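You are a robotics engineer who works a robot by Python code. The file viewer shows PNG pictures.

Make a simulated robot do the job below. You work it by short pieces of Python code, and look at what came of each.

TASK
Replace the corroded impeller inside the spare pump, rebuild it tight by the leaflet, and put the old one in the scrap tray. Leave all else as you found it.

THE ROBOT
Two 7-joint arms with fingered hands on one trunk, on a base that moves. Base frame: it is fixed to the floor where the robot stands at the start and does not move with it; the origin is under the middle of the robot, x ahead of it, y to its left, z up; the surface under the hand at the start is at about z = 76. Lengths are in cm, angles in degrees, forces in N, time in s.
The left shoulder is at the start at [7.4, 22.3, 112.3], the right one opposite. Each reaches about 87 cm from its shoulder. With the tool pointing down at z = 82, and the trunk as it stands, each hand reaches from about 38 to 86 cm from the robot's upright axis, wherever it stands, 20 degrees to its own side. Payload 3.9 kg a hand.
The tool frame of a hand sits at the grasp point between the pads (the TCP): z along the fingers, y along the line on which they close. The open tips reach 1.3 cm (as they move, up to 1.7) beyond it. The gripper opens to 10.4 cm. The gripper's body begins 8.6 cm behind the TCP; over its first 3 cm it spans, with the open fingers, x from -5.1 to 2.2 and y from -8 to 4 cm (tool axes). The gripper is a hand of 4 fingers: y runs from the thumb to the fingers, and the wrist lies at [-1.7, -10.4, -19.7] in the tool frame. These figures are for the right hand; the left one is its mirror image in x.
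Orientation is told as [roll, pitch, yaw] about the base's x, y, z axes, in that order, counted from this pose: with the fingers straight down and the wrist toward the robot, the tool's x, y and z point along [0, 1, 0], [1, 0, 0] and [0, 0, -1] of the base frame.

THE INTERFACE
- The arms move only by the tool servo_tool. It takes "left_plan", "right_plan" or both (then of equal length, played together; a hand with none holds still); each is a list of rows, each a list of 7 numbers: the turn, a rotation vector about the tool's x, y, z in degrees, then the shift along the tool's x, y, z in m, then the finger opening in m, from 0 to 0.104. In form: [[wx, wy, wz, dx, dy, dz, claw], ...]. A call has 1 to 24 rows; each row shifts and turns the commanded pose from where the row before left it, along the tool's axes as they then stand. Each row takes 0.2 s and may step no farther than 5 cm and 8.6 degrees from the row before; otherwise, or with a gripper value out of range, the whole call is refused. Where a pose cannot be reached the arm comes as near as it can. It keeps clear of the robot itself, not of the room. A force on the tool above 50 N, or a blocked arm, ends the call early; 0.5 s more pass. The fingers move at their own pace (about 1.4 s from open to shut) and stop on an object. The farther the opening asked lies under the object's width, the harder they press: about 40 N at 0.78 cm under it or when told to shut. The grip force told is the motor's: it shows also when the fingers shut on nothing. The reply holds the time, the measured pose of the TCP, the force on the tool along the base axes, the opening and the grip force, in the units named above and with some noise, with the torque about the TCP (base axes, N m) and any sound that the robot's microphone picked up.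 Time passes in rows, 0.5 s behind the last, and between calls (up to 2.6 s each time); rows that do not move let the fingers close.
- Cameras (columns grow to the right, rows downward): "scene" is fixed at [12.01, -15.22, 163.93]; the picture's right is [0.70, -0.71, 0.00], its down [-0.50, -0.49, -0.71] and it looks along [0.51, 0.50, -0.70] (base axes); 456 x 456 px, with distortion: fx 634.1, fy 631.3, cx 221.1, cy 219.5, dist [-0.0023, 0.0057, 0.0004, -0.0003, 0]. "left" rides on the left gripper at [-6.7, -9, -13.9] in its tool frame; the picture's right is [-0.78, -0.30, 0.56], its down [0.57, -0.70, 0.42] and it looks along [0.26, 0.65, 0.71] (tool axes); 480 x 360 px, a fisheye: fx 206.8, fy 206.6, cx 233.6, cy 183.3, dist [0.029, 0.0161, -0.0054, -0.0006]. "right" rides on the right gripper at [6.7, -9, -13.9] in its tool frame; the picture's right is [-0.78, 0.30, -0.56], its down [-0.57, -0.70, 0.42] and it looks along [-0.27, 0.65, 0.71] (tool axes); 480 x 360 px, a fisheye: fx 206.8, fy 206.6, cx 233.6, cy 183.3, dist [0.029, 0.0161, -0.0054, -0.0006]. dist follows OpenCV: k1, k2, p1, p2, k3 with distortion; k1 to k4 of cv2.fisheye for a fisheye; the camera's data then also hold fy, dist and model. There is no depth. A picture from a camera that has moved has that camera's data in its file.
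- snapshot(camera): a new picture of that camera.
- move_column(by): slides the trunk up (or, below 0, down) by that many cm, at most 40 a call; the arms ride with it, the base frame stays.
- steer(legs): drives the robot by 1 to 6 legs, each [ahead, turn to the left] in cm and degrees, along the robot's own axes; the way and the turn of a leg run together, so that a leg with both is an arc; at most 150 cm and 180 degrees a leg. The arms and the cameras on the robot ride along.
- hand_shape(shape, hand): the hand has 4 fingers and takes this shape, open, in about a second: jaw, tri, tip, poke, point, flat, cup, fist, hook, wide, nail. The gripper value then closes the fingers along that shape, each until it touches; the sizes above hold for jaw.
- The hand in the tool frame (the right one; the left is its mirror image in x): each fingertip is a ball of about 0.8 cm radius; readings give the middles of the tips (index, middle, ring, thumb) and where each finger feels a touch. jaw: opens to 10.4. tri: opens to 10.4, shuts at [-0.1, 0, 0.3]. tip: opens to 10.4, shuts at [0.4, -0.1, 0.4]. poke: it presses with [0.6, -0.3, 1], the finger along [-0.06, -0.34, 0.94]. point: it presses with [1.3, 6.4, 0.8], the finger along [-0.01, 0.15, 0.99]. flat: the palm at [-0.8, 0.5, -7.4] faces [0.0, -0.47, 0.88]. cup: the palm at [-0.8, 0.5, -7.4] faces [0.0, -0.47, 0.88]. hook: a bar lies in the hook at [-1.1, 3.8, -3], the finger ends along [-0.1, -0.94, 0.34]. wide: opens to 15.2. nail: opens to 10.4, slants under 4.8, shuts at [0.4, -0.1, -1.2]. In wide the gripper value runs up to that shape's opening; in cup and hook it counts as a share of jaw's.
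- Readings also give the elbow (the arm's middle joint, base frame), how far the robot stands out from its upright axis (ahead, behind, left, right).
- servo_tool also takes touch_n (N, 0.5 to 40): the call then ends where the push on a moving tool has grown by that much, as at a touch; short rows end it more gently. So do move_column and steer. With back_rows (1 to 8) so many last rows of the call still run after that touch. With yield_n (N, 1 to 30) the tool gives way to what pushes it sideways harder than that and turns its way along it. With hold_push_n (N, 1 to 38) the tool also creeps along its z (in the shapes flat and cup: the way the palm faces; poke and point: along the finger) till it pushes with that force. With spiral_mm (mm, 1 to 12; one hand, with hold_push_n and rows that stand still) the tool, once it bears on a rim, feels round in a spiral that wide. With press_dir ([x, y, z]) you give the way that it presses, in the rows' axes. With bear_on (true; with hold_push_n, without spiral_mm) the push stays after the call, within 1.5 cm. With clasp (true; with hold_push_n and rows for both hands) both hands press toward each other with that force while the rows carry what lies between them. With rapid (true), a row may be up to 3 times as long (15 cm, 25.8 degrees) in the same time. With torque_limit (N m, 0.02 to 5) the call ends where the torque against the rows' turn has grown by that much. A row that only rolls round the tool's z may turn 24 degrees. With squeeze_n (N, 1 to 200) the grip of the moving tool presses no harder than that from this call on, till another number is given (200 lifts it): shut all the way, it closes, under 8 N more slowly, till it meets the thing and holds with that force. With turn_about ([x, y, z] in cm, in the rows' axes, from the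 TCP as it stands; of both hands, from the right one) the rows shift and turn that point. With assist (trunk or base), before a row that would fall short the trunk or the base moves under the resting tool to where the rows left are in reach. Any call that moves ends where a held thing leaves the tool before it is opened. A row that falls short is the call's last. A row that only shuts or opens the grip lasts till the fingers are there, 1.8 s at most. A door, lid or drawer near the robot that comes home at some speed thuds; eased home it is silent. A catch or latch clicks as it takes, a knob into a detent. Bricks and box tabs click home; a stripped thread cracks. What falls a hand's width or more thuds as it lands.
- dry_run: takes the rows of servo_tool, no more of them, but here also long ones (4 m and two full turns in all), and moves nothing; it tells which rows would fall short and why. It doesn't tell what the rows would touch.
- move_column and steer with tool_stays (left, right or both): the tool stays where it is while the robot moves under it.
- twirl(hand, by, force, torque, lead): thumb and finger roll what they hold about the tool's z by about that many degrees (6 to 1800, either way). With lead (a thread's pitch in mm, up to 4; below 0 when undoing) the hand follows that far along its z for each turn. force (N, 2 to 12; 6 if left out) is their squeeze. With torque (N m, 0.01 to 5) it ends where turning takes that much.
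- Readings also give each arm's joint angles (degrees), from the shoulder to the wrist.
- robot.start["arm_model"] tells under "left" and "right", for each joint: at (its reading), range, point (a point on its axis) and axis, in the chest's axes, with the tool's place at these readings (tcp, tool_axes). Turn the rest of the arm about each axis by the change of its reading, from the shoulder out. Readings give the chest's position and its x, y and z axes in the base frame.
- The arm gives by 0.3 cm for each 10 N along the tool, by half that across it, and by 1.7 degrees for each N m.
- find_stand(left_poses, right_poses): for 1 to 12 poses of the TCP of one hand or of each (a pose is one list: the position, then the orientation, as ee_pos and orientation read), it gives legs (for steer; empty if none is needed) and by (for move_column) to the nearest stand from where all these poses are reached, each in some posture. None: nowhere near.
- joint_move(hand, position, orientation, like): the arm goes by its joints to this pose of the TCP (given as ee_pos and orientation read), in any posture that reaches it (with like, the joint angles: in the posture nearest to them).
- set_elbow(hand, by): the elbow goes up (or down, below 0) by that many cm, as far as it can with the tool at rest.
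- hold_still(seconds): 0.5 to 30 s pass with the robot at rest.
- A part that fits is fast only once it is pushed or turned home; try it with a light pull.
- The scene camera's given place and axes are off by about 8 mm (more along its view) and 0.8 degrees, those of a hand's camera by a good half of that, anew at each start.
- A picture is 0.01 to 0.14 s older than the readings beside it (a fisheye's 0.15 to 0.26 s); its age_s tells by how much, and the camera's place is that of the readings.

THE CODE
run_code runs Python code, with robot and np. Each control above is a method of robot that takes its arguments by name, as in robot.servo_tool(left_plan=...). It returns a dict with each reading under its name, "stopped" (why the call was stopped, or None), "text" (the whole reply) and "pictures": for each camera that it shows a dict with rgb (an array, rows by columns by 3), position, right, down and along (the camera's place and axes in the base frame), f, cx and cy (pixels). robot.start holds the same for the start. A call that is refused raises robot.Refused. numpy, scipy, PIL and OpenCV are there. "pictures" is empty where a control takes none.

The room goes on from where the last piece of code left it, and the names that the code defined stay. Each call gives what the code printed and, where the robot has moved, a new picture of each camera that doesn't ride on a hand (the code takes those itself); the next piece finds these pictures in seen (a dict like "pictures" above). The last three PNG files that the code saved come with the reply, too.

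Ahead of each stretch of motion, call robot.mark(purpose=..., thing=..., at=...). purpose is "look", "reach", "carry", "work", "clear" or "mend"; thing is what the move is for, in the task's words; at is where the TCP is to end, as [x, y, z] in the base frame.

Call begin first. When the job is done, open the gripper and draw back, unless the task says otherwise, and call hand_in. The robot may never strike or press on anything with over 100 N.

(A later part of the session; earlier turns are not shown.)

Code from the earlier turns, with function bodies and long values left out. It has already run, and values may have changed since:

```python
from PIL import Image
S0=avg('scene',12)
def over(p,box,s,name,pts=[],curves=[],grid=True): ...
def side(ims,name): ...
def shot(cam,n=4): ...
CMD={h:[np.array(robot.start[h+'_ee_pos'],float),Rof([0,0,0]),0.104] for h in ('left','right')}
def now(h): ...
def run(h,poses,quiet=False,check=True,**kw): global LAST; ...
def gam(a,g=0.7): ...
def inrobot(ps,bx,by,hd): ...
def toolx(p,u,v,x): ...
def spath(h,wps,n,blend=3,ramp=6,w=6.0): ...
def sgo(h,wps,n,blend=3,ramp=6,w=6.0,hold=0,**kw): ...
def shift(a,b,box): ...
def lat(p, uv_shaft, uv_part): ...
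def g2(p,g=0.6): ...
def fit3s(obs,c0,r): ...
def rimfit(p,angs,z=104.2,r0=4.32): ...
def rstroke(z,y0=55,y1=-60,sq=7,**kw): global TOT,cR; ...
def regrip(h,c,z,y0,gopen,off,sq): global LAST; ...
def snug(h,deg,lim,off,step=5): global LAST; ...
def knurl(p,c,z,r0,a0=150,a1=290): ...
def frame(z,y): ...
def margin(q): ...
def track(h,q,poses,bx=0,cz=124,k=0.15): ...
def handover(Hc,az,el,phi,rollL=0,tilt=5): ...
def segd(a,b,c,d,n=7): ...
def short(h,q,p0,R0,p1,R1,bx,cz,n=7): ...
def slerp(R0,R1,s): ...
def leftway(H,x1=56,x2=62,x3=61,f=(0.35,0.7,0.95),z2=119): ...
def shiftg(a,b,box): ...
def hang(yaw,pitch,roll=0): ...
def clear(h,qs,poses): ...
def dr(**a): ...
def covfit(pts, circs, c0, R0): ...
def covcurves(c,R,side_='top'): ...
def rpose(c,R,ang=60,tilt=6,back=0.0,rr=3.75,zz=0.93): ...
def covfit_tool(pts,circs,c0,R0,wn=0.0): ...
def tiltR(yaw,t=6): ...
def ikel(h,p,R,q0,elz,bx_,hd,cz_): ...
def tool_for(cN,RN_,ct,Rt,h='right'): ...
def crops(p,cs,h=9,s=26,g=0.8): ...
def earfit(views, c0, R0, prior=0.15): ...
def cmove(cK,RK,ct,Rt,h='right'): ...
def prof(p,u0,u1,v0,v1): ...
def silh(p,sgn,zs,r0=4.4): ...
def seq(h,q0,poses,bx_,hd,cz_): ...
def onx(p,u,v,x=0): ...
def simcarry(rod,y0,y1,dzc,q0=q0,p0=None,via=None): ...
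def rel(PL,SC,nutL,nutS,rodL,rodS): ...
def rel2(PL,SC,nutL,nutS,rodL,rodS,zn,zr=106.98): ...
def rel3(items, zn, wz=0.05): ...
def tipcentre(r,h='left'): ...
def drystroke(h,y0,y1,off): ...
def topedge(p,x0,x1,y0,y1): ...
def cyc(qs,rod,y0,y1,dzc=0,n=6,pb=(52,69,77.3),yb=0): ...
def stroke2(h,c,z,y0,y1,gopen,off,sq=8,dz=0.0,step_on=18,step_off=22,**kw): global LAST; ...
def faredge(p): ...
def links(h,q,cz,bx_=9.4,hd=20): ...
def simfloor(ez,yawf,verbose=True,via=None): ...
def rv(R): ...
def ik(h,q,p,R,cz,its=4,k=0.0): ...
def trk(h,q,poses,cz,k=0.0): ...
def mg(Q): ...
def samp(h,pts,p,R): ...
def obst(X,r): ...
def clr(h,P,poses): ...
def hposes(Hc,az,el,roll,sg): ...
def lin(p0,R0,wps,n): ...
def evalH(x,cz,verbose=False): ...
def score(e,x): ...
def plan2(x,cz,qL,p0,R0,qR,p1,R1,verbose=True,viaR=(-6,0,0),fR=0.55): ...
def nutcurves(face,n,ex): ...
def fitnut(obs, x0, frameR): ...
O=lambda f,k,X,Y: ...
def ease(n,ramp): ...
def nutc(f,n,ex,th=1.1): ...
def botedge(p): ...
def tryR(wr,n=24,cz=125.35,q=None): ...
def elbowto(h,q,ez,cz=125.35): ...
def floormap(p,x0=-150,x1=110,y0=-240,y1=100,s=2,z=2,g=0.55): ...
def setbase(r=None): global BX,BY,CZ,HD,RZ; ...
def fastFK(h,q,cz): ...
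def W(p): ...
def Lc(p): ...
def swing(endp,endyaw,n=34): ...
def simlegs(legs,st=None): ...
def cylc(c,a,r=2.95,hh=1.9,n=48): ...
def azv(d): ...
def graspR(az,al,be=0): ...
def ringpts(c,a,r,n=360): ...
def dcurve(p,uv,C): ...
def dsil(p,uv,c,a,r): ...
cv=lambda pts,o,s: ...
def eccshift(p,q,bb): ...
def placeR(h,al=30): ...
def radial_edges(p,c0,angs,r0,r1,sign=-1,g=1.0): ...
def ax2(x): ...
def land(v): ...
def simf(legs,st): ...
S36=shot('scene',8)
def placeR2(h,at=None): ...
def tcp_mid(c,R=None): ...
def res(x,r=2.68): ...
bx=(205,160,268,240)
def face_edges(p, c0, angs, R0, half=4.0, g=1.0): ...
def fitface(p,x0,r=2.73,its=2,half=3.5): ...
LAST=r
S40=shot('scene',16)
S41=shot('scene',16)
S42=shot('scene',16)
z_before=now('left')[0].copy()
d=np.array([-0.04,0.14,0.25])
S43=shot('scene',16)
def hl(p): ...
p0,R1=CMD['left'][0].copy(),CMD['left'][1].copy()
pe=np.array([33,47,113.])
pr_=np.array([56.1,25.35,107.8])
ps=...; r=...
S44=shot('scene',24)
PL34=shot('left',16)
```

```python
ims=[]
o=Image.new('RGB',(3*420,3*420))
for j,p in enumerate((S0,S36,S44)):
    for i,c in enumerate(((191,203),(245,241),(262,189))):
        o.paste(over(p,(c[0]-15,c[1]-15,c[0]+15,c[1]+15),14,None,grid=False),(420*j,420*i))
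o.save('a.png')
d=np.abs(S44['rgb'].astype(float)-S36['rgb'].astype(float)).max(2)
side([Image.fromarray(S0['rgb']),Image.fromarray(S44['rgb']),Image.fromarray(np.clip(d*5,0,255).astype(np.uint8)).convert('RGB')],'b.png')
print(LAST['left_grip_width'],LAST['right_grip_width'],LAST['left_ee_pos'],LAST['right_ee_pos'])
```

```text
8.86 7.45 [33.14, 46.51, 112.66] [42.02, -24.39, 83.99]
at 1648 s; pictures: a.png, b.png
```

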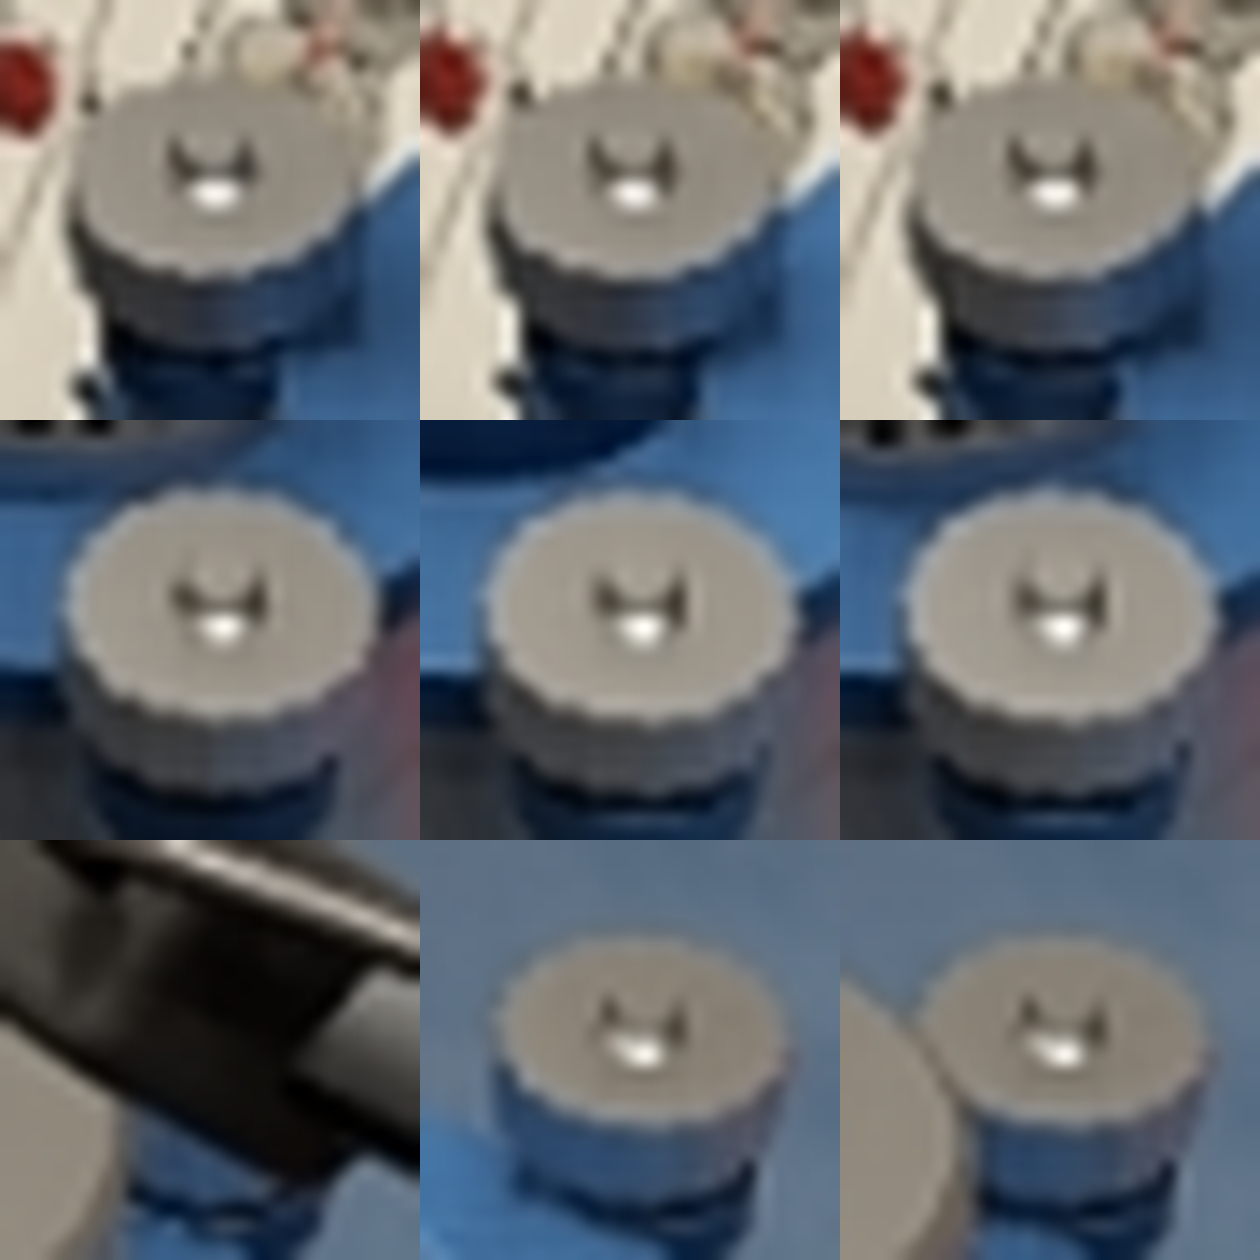

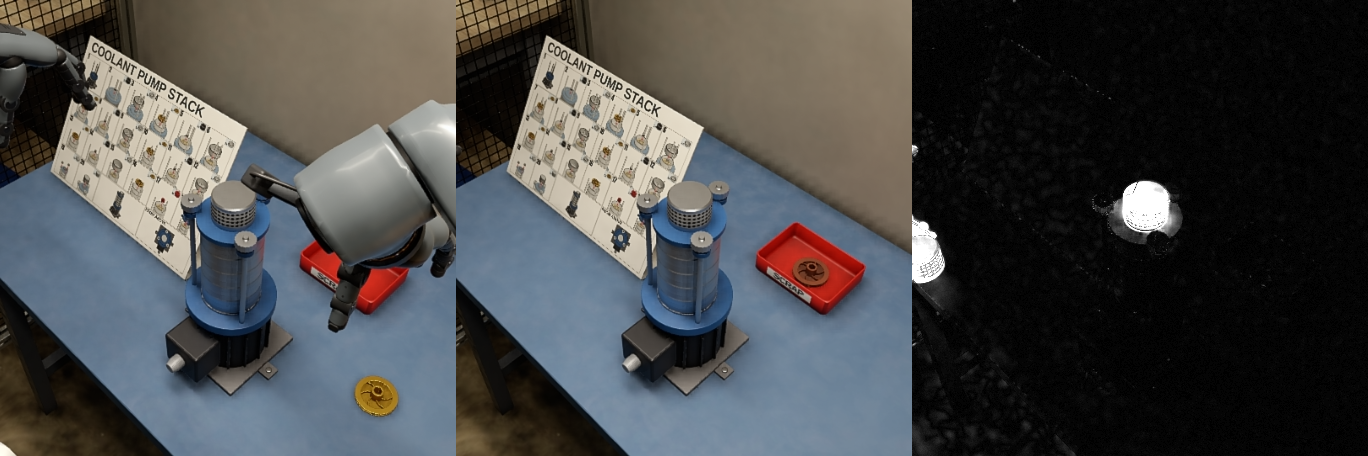

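Request:
hand_in()

```text
Handed in.
```

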